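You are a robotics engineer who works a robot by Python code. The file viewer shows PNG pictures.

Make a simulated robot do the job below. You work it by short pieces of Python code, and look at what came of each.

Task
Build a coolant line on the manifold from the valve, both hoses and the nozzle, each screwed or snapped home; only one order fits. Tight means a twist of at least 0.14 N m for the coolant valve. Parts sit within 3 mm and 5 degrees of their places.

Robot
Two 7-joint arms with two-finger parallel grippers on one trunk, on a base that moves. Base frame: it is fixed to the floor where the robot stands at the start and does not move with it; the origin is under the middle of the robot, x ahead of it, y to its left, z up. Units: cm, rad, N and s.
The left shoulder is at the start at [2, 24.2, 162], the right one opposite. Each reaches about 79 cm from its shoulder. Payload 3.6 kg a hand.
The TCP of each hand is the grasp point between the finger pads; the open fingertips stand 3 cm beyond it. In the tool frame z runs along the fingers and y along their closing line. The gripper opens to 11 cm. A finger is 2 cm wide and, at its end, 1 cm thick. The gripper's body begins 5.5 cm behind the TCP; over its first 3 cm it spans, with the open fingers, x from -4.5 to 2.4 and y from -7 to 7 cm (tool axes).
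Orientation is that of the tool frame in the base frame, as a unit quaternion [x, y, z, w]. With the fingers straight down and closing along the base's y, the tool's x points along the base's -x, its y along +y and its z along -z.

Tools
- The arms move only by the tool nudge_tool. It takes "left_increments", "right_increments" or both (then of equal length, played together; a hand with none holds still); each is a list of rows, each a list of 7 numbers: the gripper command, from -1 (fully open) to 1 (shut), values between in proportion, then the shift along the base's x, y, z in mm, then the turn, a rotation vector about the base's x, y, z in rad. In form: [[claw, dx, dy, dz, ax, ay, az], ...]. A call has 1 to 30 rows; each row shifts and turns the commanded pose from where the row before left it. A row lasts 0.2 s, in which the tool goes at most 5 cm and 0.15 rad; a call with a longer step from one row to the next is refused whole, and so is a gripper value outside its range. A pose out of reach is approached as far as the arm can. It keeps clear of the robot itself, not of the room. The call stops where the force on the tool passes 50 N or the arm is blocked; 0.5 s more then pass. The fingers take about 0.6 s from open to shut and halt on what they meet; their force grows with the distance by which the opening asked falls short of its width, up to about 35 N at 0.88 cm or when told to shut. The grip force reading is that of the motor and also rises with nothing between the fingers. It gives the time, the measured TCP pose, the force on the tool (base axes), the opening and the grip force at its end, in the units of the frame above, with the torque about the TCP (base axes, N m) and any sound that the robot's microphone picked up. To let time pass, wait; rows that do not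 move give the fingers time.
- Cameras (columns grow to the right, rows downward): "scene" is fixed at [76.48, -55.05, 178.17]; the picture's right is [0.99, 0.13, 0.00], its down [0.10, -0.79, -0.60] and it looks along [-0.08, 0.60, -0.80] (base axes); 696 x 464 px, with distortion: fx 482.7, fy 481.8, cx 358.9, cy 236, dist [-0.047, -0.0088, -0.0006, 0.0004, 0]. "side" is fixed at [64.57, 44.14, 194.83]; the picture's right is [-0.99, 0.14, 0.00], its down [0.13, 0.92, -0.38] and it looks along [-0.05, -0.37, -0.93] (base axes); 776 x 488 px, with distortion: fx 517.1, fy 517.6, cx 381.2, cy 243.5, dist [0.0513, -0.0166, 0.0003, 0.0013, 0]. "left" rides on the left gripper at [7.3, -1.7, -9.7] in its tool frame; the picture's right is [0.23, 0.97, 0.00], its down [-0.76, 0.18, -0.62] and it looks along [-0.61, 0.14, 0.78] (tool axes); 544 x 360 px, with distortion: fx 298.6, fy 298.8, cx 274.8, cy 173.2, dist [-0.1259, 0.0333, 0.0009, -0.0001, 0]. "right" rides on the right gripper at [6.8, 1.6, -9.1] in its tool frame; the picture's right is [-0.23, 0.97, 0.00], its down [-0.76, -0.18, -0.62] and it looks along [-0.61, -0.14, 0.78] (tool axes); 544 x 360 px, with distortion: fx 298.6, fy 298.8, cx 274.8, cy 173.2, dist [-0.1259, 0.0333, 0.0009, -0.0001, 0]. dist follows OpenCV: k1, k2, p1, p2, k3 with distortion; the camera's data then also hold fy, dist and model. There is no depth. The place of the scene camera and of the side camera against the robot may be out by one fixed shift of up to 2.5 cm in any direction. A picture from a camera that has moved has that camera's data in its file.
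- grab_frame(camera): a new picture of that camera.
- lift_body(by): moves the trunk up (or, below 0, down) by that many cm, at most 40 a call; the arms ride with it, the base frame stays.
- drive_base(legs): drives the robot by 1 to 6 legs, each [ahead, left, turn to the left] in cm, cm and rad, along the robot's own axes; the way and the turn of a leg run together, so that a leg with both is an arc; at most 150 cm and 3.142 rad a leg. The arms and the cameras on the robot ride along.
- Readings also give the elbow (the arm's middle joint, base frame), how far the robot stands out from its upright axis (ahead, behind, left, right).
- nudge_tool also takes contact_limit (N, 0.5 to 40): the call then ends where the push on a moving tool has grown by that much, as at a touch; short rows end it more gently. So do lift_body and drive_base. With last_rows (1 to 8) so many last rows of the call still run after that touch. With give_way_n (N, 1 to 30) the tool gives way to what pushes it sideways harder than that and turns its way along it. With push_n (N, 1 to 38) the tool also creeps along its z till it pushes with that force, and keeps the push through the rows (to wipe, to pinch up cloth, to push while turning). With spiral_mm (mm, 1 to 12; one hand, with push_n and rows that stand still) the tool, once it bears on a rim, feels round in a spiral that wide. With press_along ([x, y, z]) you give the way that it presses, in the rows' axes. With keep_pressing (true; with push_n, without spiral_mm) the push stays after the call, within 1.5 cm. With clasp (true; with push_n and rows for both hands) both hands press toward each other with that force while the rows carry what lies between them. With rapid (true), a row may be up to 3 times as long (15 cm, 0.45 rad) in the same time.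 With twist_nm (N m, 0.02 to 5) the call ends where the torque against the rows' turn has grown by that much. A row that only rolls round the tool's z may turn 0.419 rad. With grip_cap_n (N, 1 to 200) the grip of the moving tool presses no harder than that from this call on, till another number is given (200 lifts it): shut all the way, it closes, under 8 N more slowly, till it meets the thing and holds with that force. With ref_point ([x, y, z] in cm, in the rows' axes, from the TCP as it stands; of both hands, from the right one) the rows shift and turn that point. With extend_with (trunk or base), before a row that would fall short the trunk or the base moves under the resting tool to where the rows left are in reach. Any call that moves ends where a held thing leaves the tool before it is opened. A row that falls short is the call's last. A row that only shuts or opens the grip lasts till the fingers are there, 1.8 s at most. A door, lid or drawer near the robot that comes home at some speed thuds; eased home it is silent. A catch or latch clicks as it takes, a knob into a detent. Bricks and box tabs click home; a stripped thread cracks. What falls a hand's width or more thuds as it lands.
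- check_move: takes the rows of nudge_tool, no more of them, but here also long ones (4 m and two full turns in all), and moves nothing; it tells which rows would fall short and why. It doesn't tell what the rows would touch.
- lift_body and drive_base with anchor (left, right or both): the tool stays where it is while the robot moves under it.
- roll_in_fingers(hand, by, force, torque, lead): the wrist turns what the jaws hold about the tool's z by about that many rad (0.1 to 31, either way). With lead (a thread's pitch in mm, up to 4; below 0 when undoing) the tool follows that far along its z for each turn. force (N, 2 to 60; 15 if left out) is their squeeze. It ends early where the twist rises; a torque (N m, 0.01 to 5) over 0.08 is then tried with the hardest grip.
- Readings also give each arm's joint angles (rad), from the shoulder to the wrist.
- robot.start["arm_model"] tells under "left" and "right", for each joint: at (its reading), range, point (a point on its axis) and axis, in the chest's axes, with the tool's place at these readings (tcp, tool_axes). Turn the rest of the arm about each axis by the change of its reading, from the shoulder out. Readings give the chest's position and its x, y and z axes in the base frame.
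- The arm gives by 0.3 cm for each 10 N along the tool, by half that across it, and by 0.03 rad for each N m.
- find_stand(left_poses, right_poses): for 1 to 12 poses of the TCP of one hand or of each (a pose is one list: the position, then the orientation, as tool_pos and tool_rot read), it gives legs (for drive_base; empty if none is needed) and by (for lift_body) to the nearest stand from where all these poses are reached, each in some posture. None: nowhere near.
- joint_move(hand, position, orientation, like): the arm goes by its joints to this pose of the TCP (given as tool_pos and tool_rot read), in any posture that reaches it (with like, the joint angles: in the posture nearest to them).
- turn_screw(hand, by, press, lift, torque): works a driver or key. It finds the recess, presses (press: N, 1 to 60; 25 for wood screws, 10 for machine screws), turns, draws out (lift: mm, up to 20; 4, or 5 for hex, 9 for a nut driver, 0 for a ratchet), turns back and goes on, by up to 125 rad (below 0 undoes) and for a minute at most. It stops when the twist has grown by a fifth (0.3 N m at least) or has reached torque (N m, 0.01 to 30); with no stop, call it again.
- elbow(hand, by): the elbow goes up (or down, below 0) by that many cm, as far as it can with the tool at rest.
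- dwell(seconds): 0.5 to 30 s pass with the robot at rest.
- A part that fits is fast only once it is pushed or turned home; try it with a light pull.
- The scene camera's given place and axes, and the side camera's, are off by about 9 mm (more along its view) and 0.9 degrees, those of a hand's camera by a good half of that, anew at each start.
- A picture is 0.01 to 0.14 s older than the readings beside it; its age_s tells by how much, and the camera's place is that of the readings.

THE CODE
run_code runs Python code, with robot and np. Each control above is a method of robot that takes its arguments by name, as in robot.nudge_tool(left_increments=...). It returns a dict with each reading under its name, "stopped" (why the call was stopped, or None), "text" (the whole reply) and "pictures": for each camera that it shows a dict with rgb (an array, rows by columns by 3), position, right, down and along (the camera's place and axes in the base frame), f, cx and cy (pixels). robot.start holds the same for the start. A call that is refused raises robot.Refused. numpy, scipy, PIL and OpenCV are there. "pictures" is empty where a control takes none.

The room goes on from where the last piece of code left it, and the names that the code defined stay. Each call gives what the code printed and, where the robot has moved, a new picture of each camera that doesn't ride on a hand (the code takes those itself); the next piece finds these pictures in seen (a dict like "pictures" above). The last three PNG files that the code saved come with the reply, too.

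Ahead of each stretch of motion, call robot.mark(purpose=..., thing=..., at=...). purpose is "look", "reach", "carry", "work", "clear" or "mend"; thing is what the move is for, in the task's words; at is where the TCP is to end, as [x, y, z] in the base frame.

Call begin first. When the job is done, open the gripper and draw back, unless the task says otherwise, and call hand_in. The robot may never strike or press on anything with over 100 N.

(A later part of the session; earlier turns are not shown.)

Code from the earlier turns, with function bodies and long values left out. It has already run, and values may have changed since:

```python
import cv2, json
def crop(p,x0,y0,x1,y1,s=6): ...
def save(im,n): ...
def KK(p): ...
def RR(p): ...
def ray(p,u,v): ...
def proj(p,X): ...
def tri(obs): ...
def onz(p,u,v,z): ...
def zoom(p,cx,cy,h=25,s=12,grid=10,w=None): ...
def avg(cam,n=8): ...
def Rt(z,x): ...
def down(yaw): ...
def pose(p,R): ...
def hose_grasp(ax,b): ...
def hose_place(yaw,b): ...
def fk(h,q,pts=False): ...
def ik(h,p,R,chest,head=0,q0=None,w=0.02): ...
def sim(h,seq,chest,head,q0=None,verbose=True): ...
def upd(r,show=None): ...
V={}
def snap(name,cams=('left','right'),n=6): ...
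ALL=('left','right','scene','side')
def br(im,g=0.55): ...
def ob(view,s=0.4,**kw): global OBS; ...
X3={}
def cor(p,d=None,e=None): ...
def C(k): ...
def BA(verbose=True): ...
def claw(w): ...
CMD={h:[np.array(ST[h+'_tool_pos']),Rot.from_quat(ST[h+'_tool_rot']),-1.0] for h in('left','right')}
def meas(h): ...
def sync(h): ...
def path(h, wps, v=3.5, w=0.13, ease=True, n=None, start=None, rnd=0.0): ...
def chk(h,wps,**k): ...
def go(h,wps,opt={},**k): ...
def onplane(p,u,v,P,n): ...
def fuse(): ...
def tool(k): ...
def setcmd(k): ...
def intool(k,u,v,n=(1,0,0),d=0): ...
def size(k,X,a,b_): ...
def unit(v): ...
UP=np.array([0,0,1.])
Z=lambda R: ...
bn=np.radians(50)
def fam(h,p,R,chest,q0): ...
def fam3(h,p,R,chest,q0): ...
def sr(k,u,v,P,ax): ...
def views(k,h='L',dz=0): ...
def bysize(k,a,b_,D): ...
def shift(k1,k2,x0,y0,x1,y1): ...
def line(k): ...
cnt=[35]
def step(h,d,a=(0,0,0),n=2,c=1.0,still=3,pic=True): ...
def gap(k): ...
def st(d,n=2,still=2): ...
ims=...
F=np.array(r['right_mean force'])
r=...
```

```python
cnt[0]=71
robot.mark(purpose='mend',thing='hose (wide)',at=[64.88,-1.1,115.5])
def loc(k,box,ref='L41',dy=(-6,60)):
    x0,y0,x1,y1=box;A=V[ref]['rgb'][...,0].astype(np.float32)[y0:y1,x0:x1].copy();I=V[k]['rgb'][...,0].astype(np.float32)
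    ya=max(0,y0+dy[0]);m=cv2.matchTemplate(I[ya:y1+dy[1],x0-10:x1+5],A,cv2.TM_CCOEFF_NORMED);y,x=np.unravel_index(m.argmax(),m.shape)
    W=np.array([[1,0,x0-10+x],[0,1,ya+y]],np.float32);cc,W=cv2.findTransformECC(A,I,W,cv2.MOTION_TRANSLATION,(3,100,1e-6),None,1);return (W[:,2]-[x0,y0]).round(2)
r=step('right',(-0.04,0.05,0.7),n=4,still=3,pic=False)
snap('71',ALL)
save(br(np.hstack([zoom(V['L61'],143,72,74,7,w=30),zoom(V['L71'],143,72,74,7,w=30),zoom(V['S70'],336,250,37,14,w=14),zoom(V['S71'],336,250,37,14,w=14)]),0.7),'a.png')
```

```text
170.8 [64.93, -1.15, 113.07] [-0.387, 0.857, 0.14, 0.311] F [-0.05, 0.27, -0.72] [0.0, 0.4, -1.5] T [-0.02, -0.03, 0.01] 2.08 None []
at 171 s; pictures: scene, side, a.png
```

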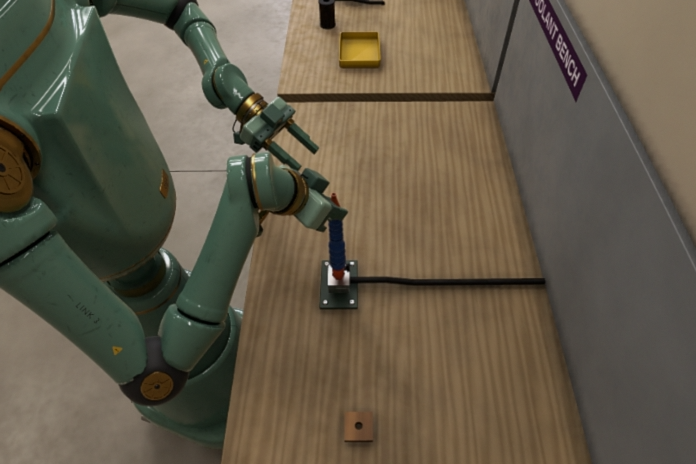

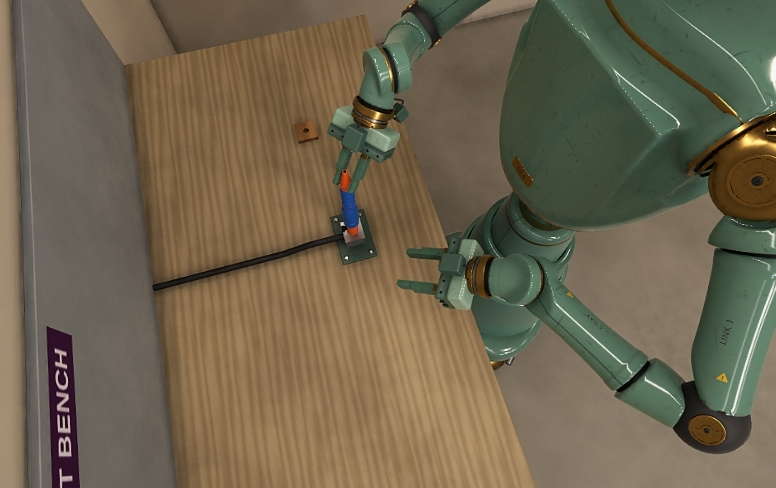

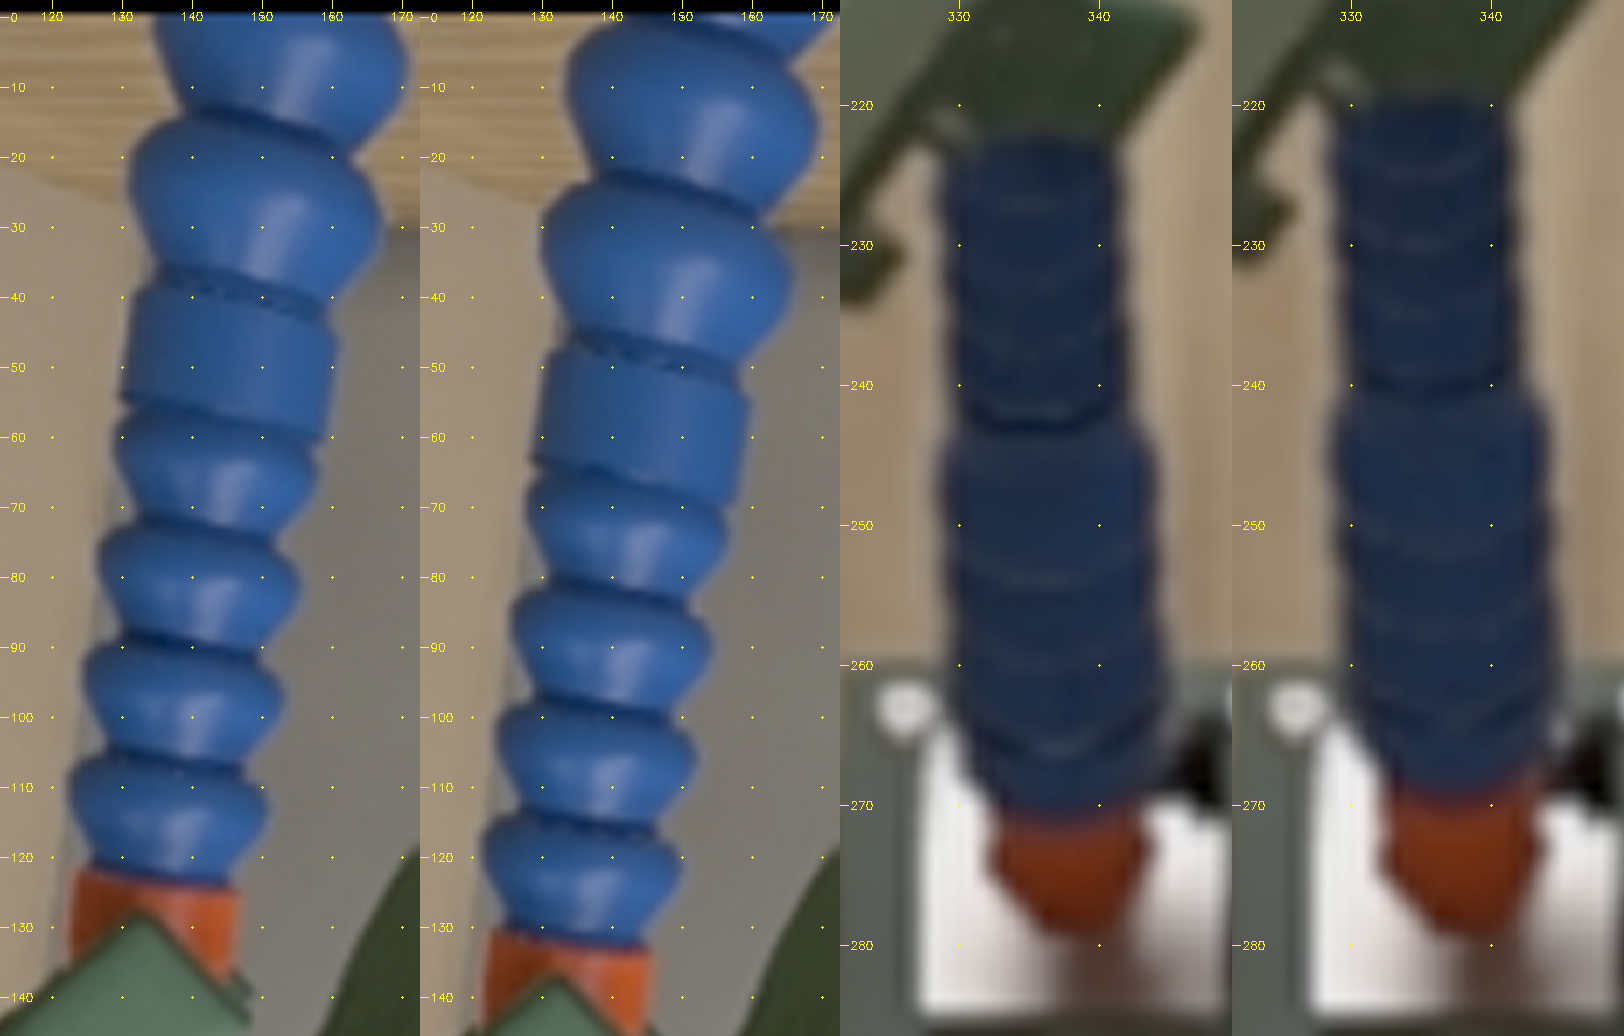

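```python
r=step('right',(-0.02,0.03,2.4),n=6,still=2,pic=False)
snap('72',ALL,n=12)
save(br(np.hstack([zoom(V['L72'],138,110,112,5,w=40),zoom(V['S72'],336,240,56,10,w=20),zoom(V['D72'],350,195,56,10,w=20)]),0.7),'a.png')
def centres(k,rows,P0):
    p=C(k);I=V[k]['rgb'].astype(float);bl=(I[...,2]-I[...,0]);zz=np.linspace(88,122,200);uv=proj(p,[[P0[0],P0[1],z] for z in zz]);o=np.argsort(uv[:,1]);out=[]
    for y in rows:
        u0=np.interp(y,uv[o,1],uv[o,0]);z=np.interp(y,uv[o,1],zz[o]);hw=26 if k[0]=='L' else 11
        xs=np.arange(int(u0)-hw,int(u0)+hw+2);g=I[y,xs,0];lo=np.median(g[hw-4:hw+5])
        def edge(g_):
            th=0.5*(g_[:2].mean()+np.min(g_[:hw]));i=np.argmax(g_<th);return i-1+(g_[i-1]-th)/(g_[i-1]-g_[i])
        l=xs[0]+edge(g);r_=xs[-1]-edge(g[::-1]);dist=np.linalg.norm(np.array([*P0,z])-p['position'])
        out.append((z,((l+r_)/2-u0)*dist/p['f']))
    return np.array(out)
for c,rows in(('S',range(224,260)),('D',range(196,218)),('L',range(4,112))):
    for k in('27','60','72'):
        o=centres(c+k,rows,(65.53,-0.23));f=np.polyfit(o[:,0]-103,o[:,1],1);print(c,k,'tilt',round(f[0],4),'off@103',round(f[1],3),'@96',round(np.polyval(f,-7),3),'@111',round(np.polyval(f,8),3))
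```

```text
172.5 [64.83, -1.15, 115.35] [-0.387, 0.857, 0.14, 0.311] F [0.06, -0.27, -0.69] [-0.1, 0.7, -0.5] T [0.01, 0.01, 0.0] 2.08 None []
S 27 tilt -0.001 off@103 -0.001 @96 0.006 @111 -0.009
S 60 tilt 0.0055 off@103 0.016 @96 -0.022 @111 0.06
S 72 tilt 0.0035 off@103 -0.027 @96 -0.051 @111 0.001
D 27 tilt 0.0129 off@103 0.002 @96 -0.088 @111 0.105
D 60 tilt 0.006 off@103 0.012 @96 -0.029 @111 0.06
D 72 tilt 0.0057 off@103 0.022 @96 -0.018 @111 0.067
L 27 tilt -0.0111 off@103 0.058 @96 0.136 @111 -0.031
L 60 tilt -0.0111 off@103 -0.107 @96 -0.029 @111 -0.196
L 72 tilt -0.001 off@103 -0.07 @96 -0.063 @111 -0.078
at 173 s; pictures: scene, side, a.png
```

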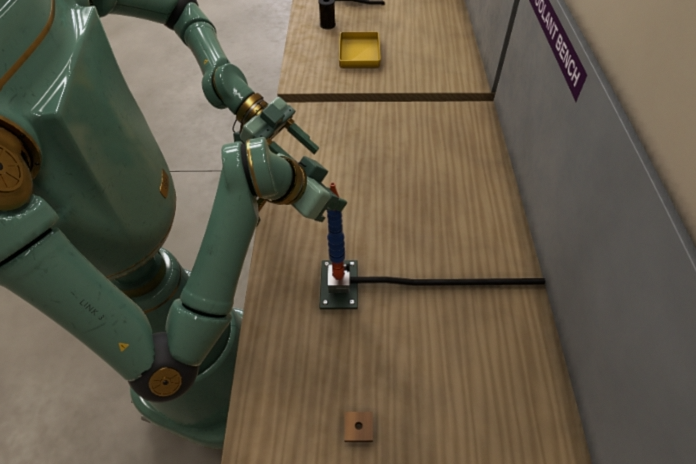

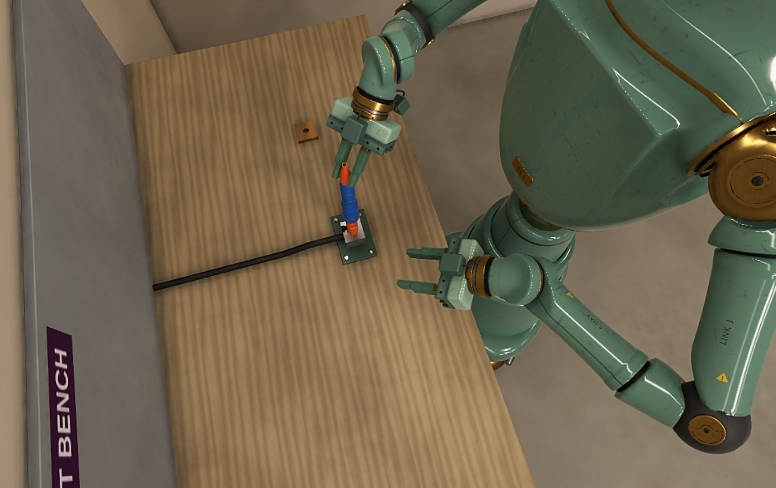

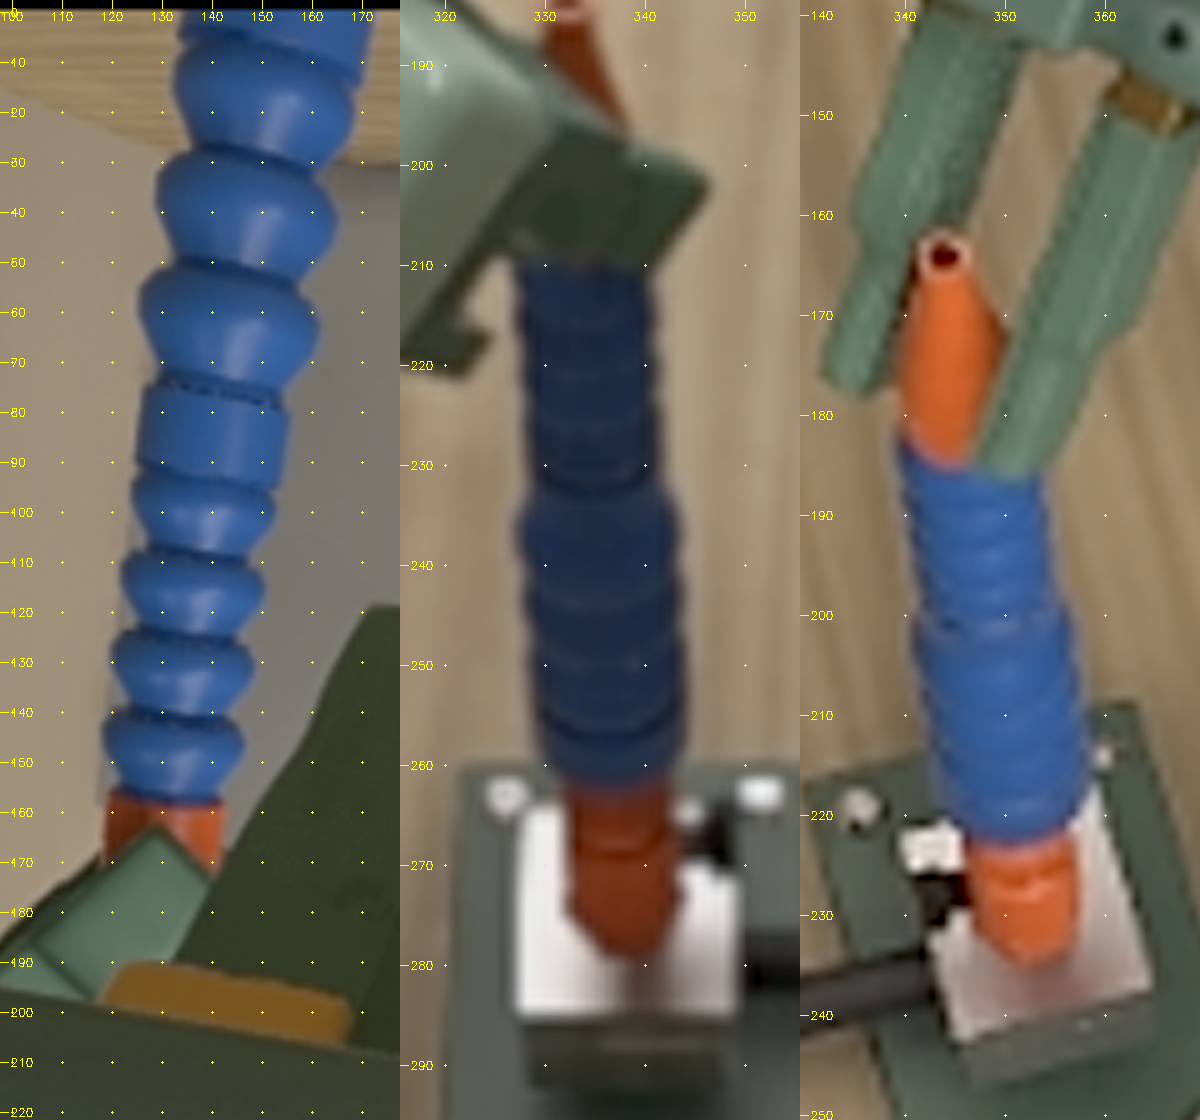

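```python
cnt[0]=73
robot.mark(purpose='mend',thing='hose (wide)',at=[64.85,-1.1,112.2])
def st(d,n=2,still=2,h='right',a=(0,0,0),c=1.0):
    r=step(h,d,a=a,n=n,still=still,pic=False,c=c);k=str(cnt[0]);cnt[0]+=1;snap(k,('left','scene'),n=5)
    bg=shift('L31','L'+k,270,5,345,55)[0]
    print('   ',k,'A',loc('L'+k,(126,10,174,34),'L31')-bg,'B',loc('L'+k,(120,60,162,118),'L31')-bg,'S',shift('S30','S'+k,326,246,347,258)[0],shift('S30','S'+k,326,226,344,238)[0]);return r
r=st((0.0,0.0,-2.35),n=8)
for i in range(7):
    F=np.array(r['right_mean force'])
    if 'heard' in r['text'] or np.linalg.norm(F[:2])>2.0 or F[2]>20: break
    r=st((0,0,-0.25))
```

```text
174.6 [65.0, -1.14, 113.02] [-0.387, 0.857, 0.14, 0.311] F [0.11, -0.11, -0.83] [-0.3, 0.6, -0.5] T [-0.02, 0.0, -0.01] 2.08 None []
    73 A [-0.82  8.64] B [-0.6   8.66] S [ 0.17 -2.29] [ 0.35 -2.51]
175.5 [64.81, -1.11, 113.0] [-0.386, 0.856, 0.141, 0.312] F [0.06, 0.2, -0.25] [0.4, 0.2, -0.4] T [-0.01, -0.01, -0.01] 2.08 None []
    74 A [-1.48  6.11] B [-1.24  6.39] S [-0.24 -1.53] [-0.16 -1.67]
176.4 [64.82, -1.18, 112.56] [-0.386, 0.856, 0.141, 0.312] F [0.17, 0.36, -0.54] [0.7, -0.3, -0.6] T [-0.02, -0.04, -0.03] 2.08 None []
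    75 A [-0.79  3.06] B [-0.65  3.24] S [-0.21 -0.79] [-0.15 -0.94]
177.3 [64.72, -1.06, 112.41] [-0.387, 0.856, 0.14, 0.312] F [0.25, -0.01, 1.8] [1.0, -0.1, 2.8] T [0.02, -0.05, 0.03] 2.08 None []
    76 A [-0.16  1.03] B [-0.22  1.13] S [-0.1  -0.39] [-0.13 -0.37]
178.2 [64.74, -1.2, 112.33] [-0.386, 0.856, 0.141, 0.314] F [-0.31, 0.21, 5.56] [0.4, 0.4, 6.3] T [0.03, -0.07, -0.05] 2.08 None ['heard: snap']
    77 A [0.05 0.02] B [-0.06 -0.1 ] S [-0.04  0.12] [-0.07  0.29]
at 178 s; pictures: scene, side
```

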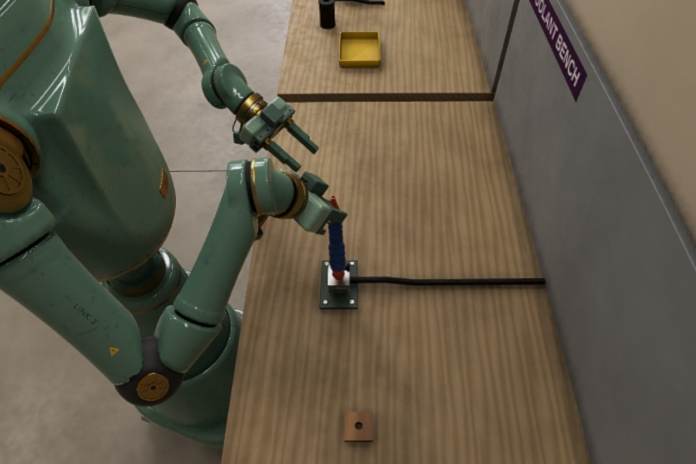

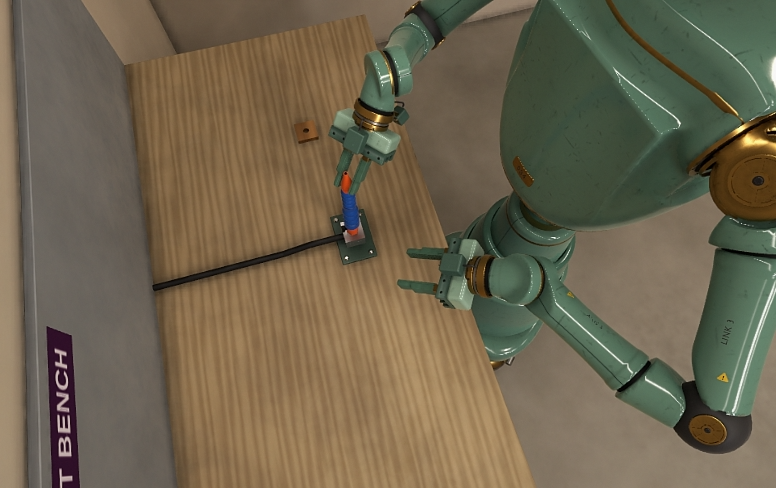

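```python
robot.mark(purpose='work',thing='coolant line',at=[64.8,-1.15,112.3])
r=st((-0.015,0.01,0.22),n=5)
F=np.array(r['right_mean force'])
if 'heard' not in r['text'] and F[2]>-1.2:
    r=st((0,0,float(np.clip((F[2]+1.5)/22,0.03,0.14))),n=4,still=5)
```

```text
179.7 [64.78, -1.18, 112.34] [-0.387, 0.857, 0.141, 0.311] F [0.63, 0.27, 1.76] [-0.3, 0.2, 1.5] T [0.04, -0.01, 0.01] 2.08 None []
    78 A [-0.04  0.02] B [-0.06 -0.06] S [0.01 0.06] [0.04 0.06]
181.6 [64.92, -1.26, 112.33] [-0.387, 0.857, 0.141, 0.31] F [-0.02, 0.16, -0.65] [0.3, -0.2, -0.8] T [0.03, 0.03, 0.01] 2.08 None ['heard: pop']
    79 A [-0.39  1.59] B [-0.24  1.52] S [ 0.13 -0.17] [ 0.28 -0.12]
at 182 s; pictures: scene, side
```

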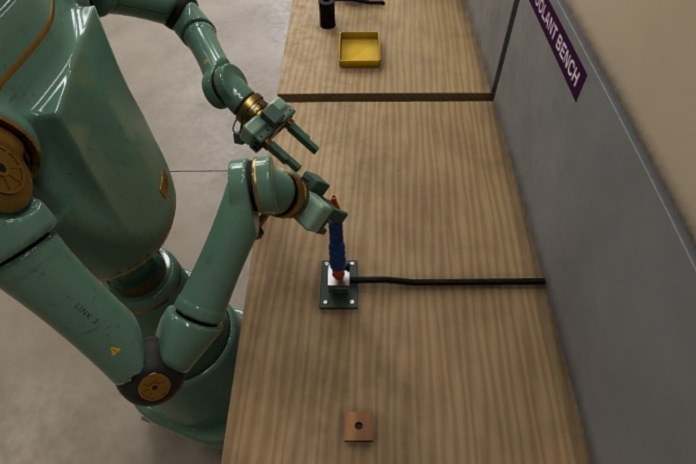

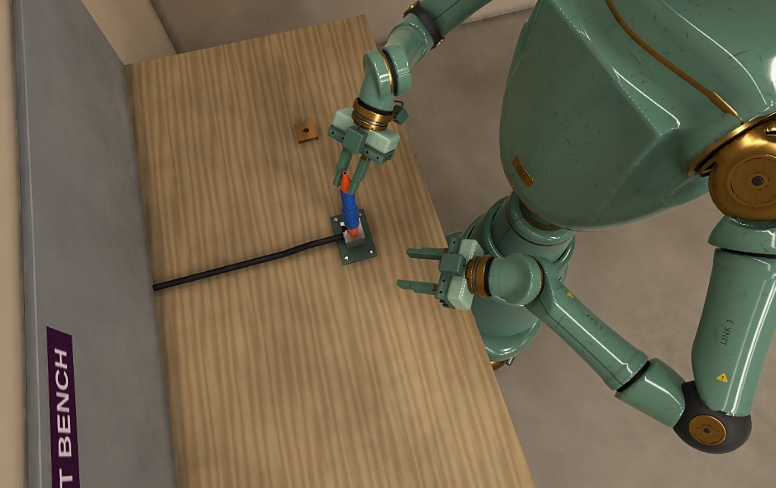

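```python
robot.mark(purpose='mend',thing='hose (wide)',at=[64.85,-1.15,112.2])
rows=[[1,0,0,z,0,0,0] for z in(3,6,8,6,3,0)]+[[1,-0.02,0.03,z,0,0,0] for z in(-3,-4,-4,-4,-4,-4,-4,-4,-3.5,-2.5,-1.5)]+[[1,0,0,0,0,0,0]]*3
r=upd(robot.nudge_tool(right_increments=rows),'right')
def look():
    k=str(cnt[0]);cnt[0]+=1;snap(k,('left','scene'),n=6)
    bg=shift('L31','L'+k,270,5,345,55)[0]
    print('   ',k,'A',loc('L'+k,(126,10,174,34),'L31')-bg,'B',loc('L'+k,(120,60,162,118),'L31')-bg,'S',shift('S30','S'+k,326,246,347,258)[0],shift('S30','S'+k,326,226,344,238)[0])
look()
```

```text
time_s: 185.7
right_tool_pos: [64.69, -1.02, 112.28]
right_tool_rot: [-0.385, 0.853, 0.143, 0.321]
right_wrist_force: [0.2, 0.1, 23.6]
right_mean force: [1.02, -0.15, 23.56]
right_wrist_torque: [0.09, -0.15, 0.0]
right_width: 2.08
right_grip_force: 35.2
right_joint angles: [0.384, 0.482, -0.553, 2.204, 1.045, -1.761, 0.824]
right_elbow: [44.83, -33.41, 112.59]
right joints allow a turn about the tool's z of: [1.92, -5.061]
robot x, y, heading: [19.84, -2.02, 0.293]
chest position: [20.55, -1.68, 138.37]
heard: snap
    80 A [0.61 0.12] B [ 0.38 -0.16] S [-0.12  0.02] [-0.22  0.17]
at 186 s; pictures: scene, side
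```

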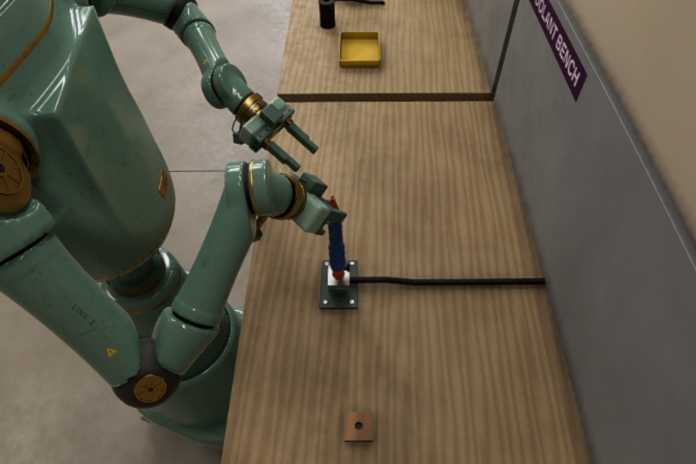

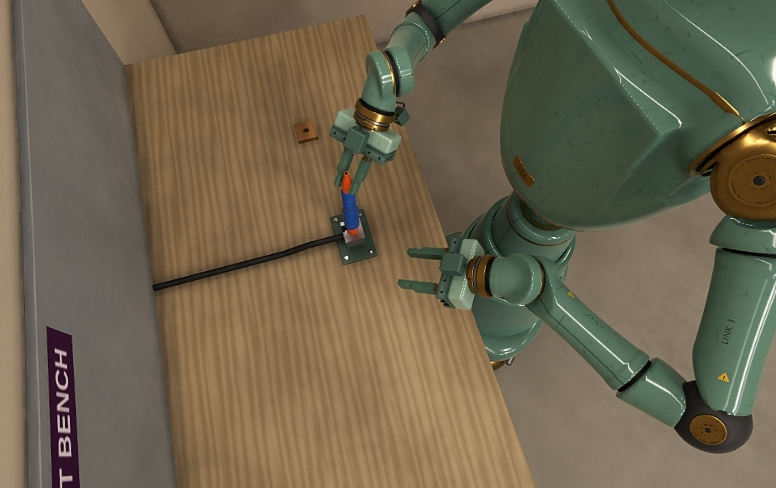

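```python
robot.mark(purpose='work',thing='coolant line',at=[64.8,-1.12,112.3])
r=st((-0.02,0.02,1.0),n=10,still=4)
for i in range(4):
    F=np.array(r['right_mean force'])
    if 'heard' in r['text'] or F[2]<-1.3: break
    r=st((0,0,float(np.clip((F[2]+1.5)/25,0.04,0.1))),n=2,still=4)
```

```text
188.6 [64.82, -1.16, 112.23] [-0.387, 0.856, 0.142, 0.312] F [0.14, 0.54, 0.97] [0.3, 0.1, 0.9] T [0.05, 0.0, -0.05] 2.08 None []
    81 A [ 0.03 -0.05] B [ 0.06 -0.08] S [0.04 0.06] [0.1  0.02]
189.9 [64.82, -1.2, 112.23] [-0.386, 0.857, 0.141, 0.312] F [-0.34, 0.72, -2.03] [-0.6, 1.1, -2.2] T [0.04, 0.02, 0.01] 2.08 None []
    82 A [-0.29 -0.03] B [-0.32 -0.07] S [0.02 0.15] [-0.    0.12]
at 190 s; pictures: scene, side
```

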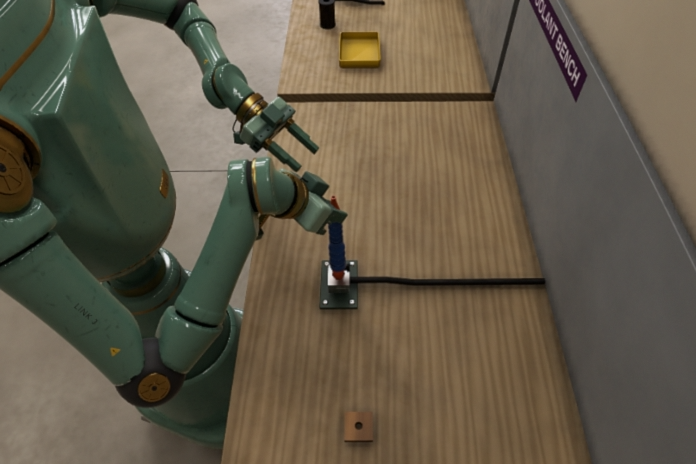

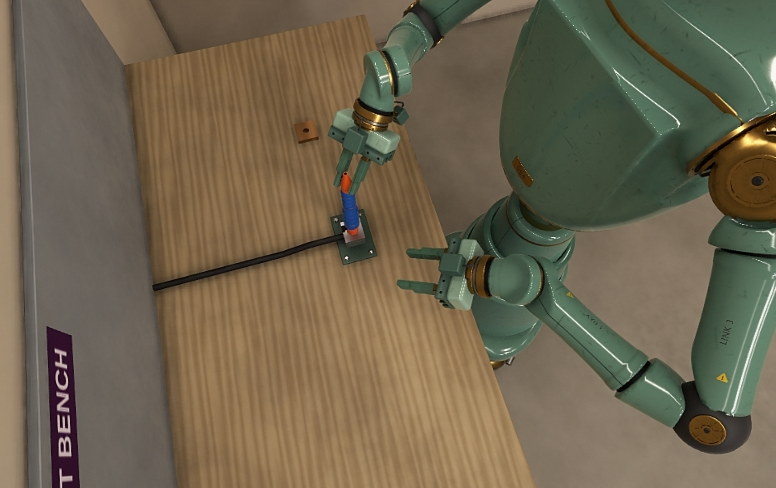

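```python
sync('right');CMD['right'][2]=1.0;c0,R0_=CMD['right'][:2];fw=unit(Z(R0_)*[1,1,0]);park=np.array([63,-17,112.])
wps=[(c0-5*fw+1.0*UP,None,claw(6)),(park,hose_place(0.6,bn),claw(6))]
ok='every row' in chk('right',wps,v=2.5,rnd=0.4)['text']
robot.mark(purpose='clear',thing='nozzle',at=list(park))
r=go('right',[(None,None,claw(6))],n=1);look()
if ok and 'heard' not in r['text']:
    r=go('right',wps,v=2.5,rnd=0.4);look()
snap('90',ALL,n=12)
save(br(np.hstack([zoom(V['L90'],138,100,100,6,w=36),zoom(V['S90'],336,240,50,12,w=18),zoom(V['D90'],350,202,50,12,w=18)]),0.7),'a.png')
save(cv2.resize(V['R90']['rgb'],None,fx=2,fy=2,interpolation=cv2.INTER_CUBIC),'b.png')
```

```text
9 rows: every row is in reach
time_s: 190.5
right_tool_pos: [64.95, -1.21, 112.35]
right_tool_rot: [-0.386, 0.857, 0.141, 0.312]
right_wrist_force: [-0.2, 0.5, -0.8]
right_mean force: [-0.04, 0.28, -0.99]
right_wrist_torque: [0.02, -0.01, 0.0]
right_width: 6.0
right_grip_force: 0.1
right_joint angles: [0.396, 0.471, -0.545, 2.199, 1.079, -1.805, 0.836]
right_elbow: [45.48, -32.9, 112.68]
right joints allow a turn about the tool's z of: [2.094, -5.061]
robot x, y, heading: [19.84, -2.02, 0.293]
chest position: [20.76, -1.65, 138.43]
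cmd [ 64.82  -1.2  112.23] err [ 0.13 -0.01  0.12] [0. 0. 0.]
    83 A [ 0.06 -0.02] B [ 0.08 -0.01] S [-0.01  0.04] [0.19 2.56]
time_s: 192.7
right_tool_pos: [62.94, -17.05, 112.0]
right_tool_rot: [-0.28, 0.897, 0.101, 0.327]
right_wrist_force: [0.9, 0.1, -0.1]
right_wrist_torque: [-0.02, 0.02, 0.02]
right_width: 6.0
right_grip_force: 0.0
right_joint angles: [-0.084, 0.85, -0.108, 2.452, 1.096, -1.578, 0.874]
right_elbow: [36.91, -46.44, 117.5]
right joints allow a turn about the tool's z of: [2.618, -4.189]
robot x, y, heading: [19.84, -2.02, 0.293]
chest position: [20.77, -1.66, 138.41]
cmd [ 63. -17. 112.] err [-0.06 -0.05  0.  ] [-0.001 -0.001  0.004]
    84 A [ 0.03 -0.01] B [ 0.04 -0.02] S [ 0.06 -0.01] [ 0.02 -0.02]
at 193 s; pictures: scene, side, a.png, b.png
```

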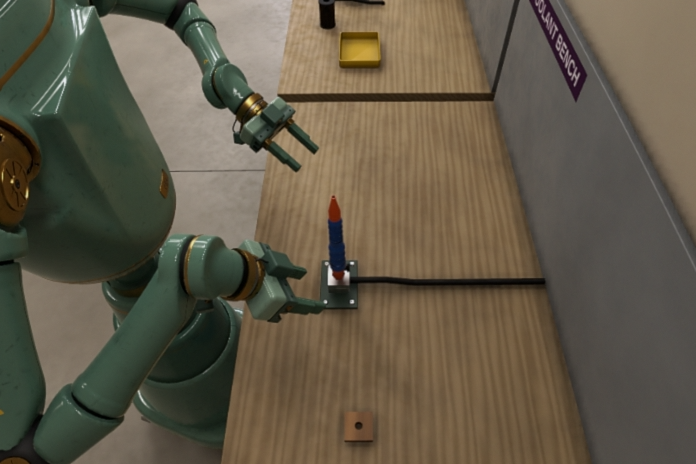

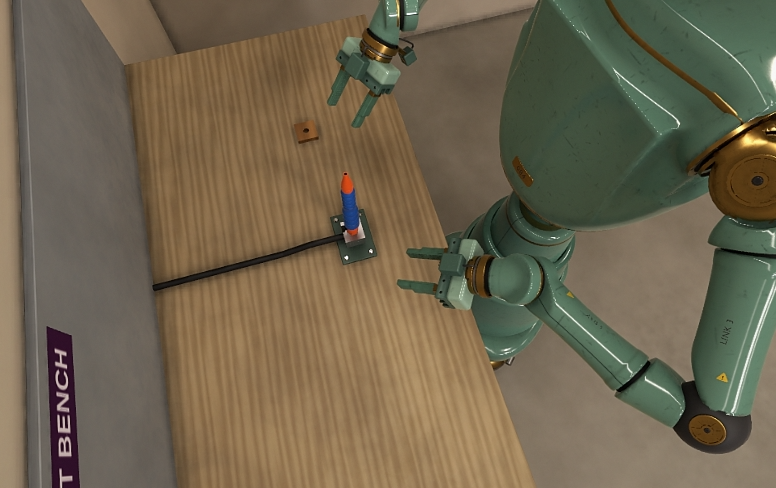

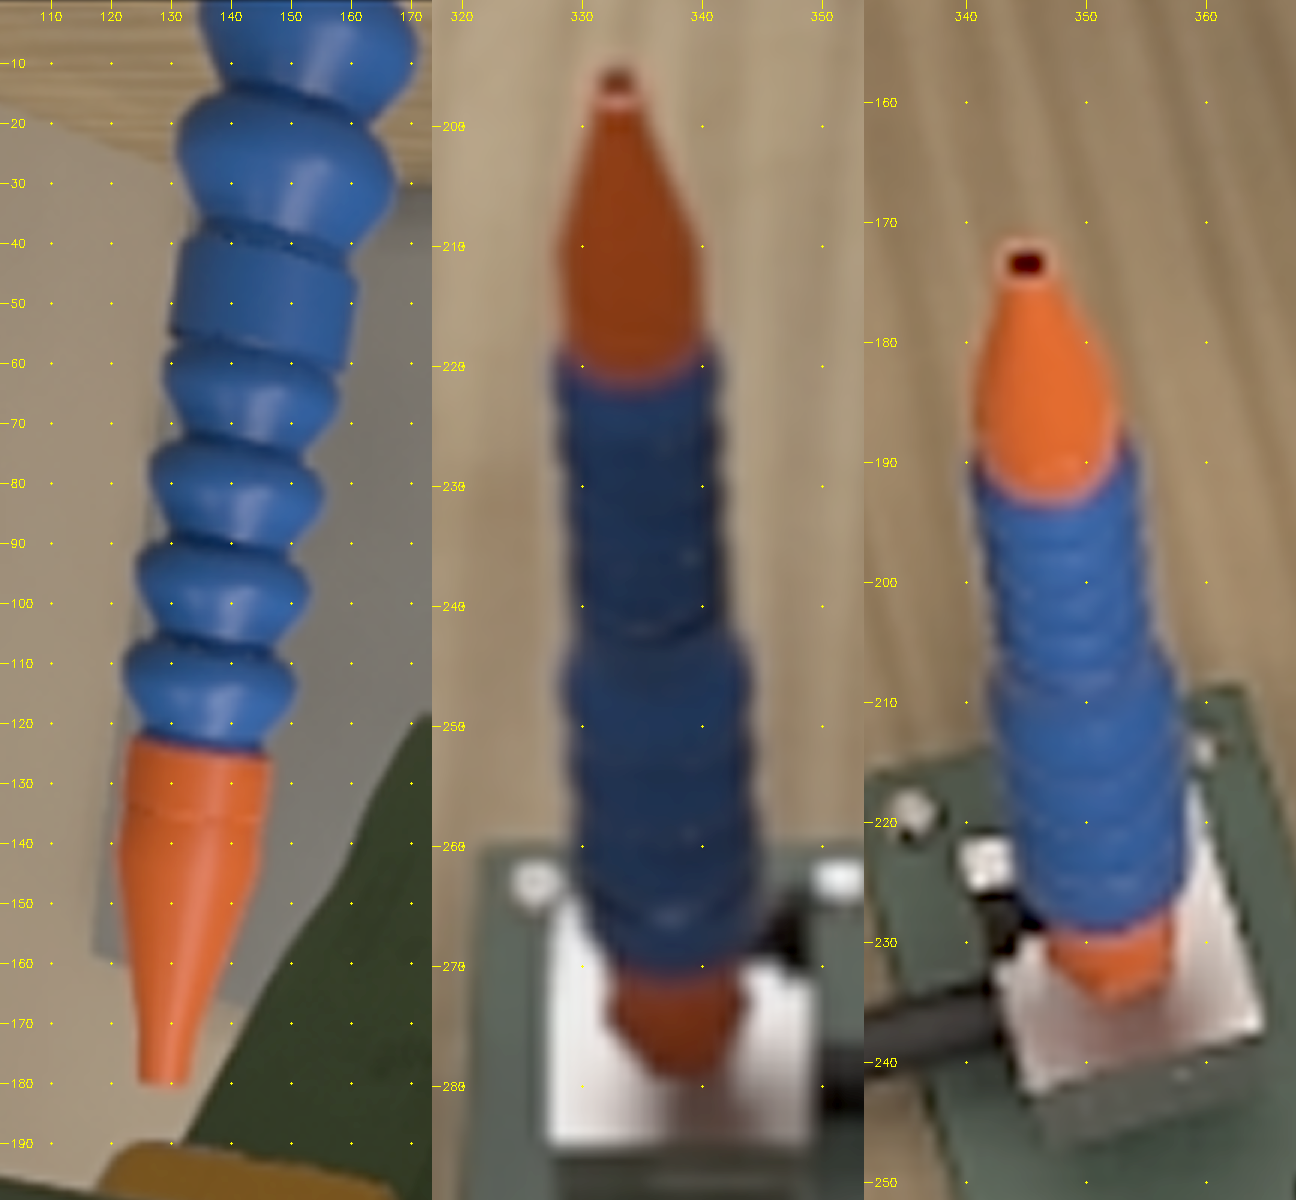

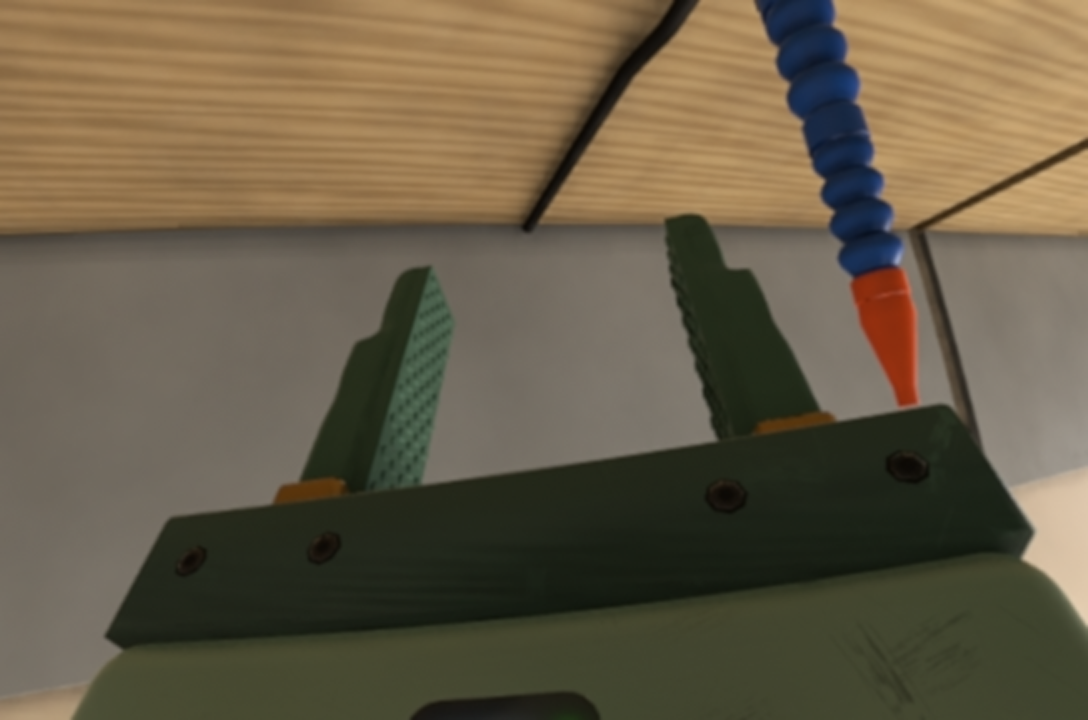

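```python
t_,e=tri([(C('S90'),333.0,196.5),(C('D90'),345.0,173.5),(C('L90'),128.4,180.3)]);print('tip',t_,e,'port',X3['hole'],'lean deg',np.degrees(np.linalg.norm((t_-X3['hole'])[:2])/(t_[2]-X3['hole'][2])))
save(br(np.hstack([zoom(V[k],341,271,12,20) for k in('S15','S90')]+[zoom(V[k],348,229,12,20) for k in('D15','D90')]),0.7),'a.png')
```

```text
tip [ 65.517  -0.149 114.561] [0.03, 0.05, 0.07] port [65.581 -0.208 90.001] lean deg 0.2034070112729269
at 193 s; pictures: a.png
```

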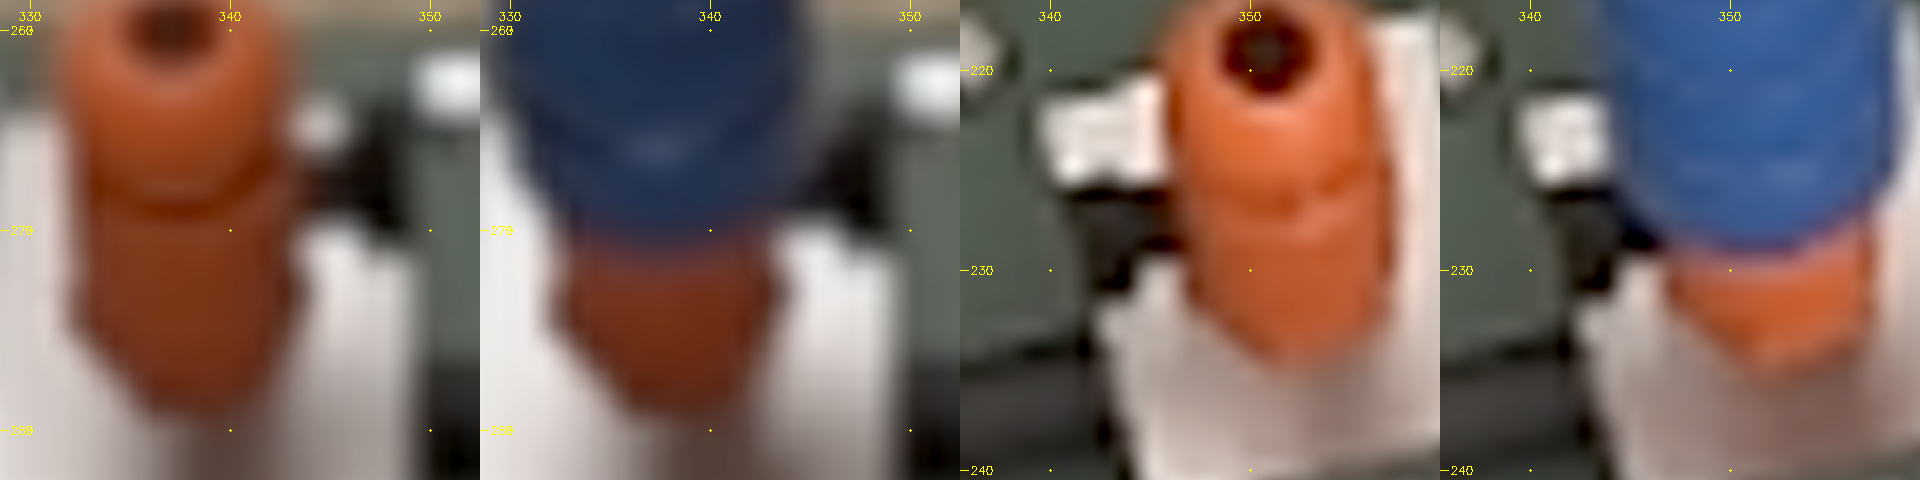

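Request:
hand_in()

```text
Handed in.
```

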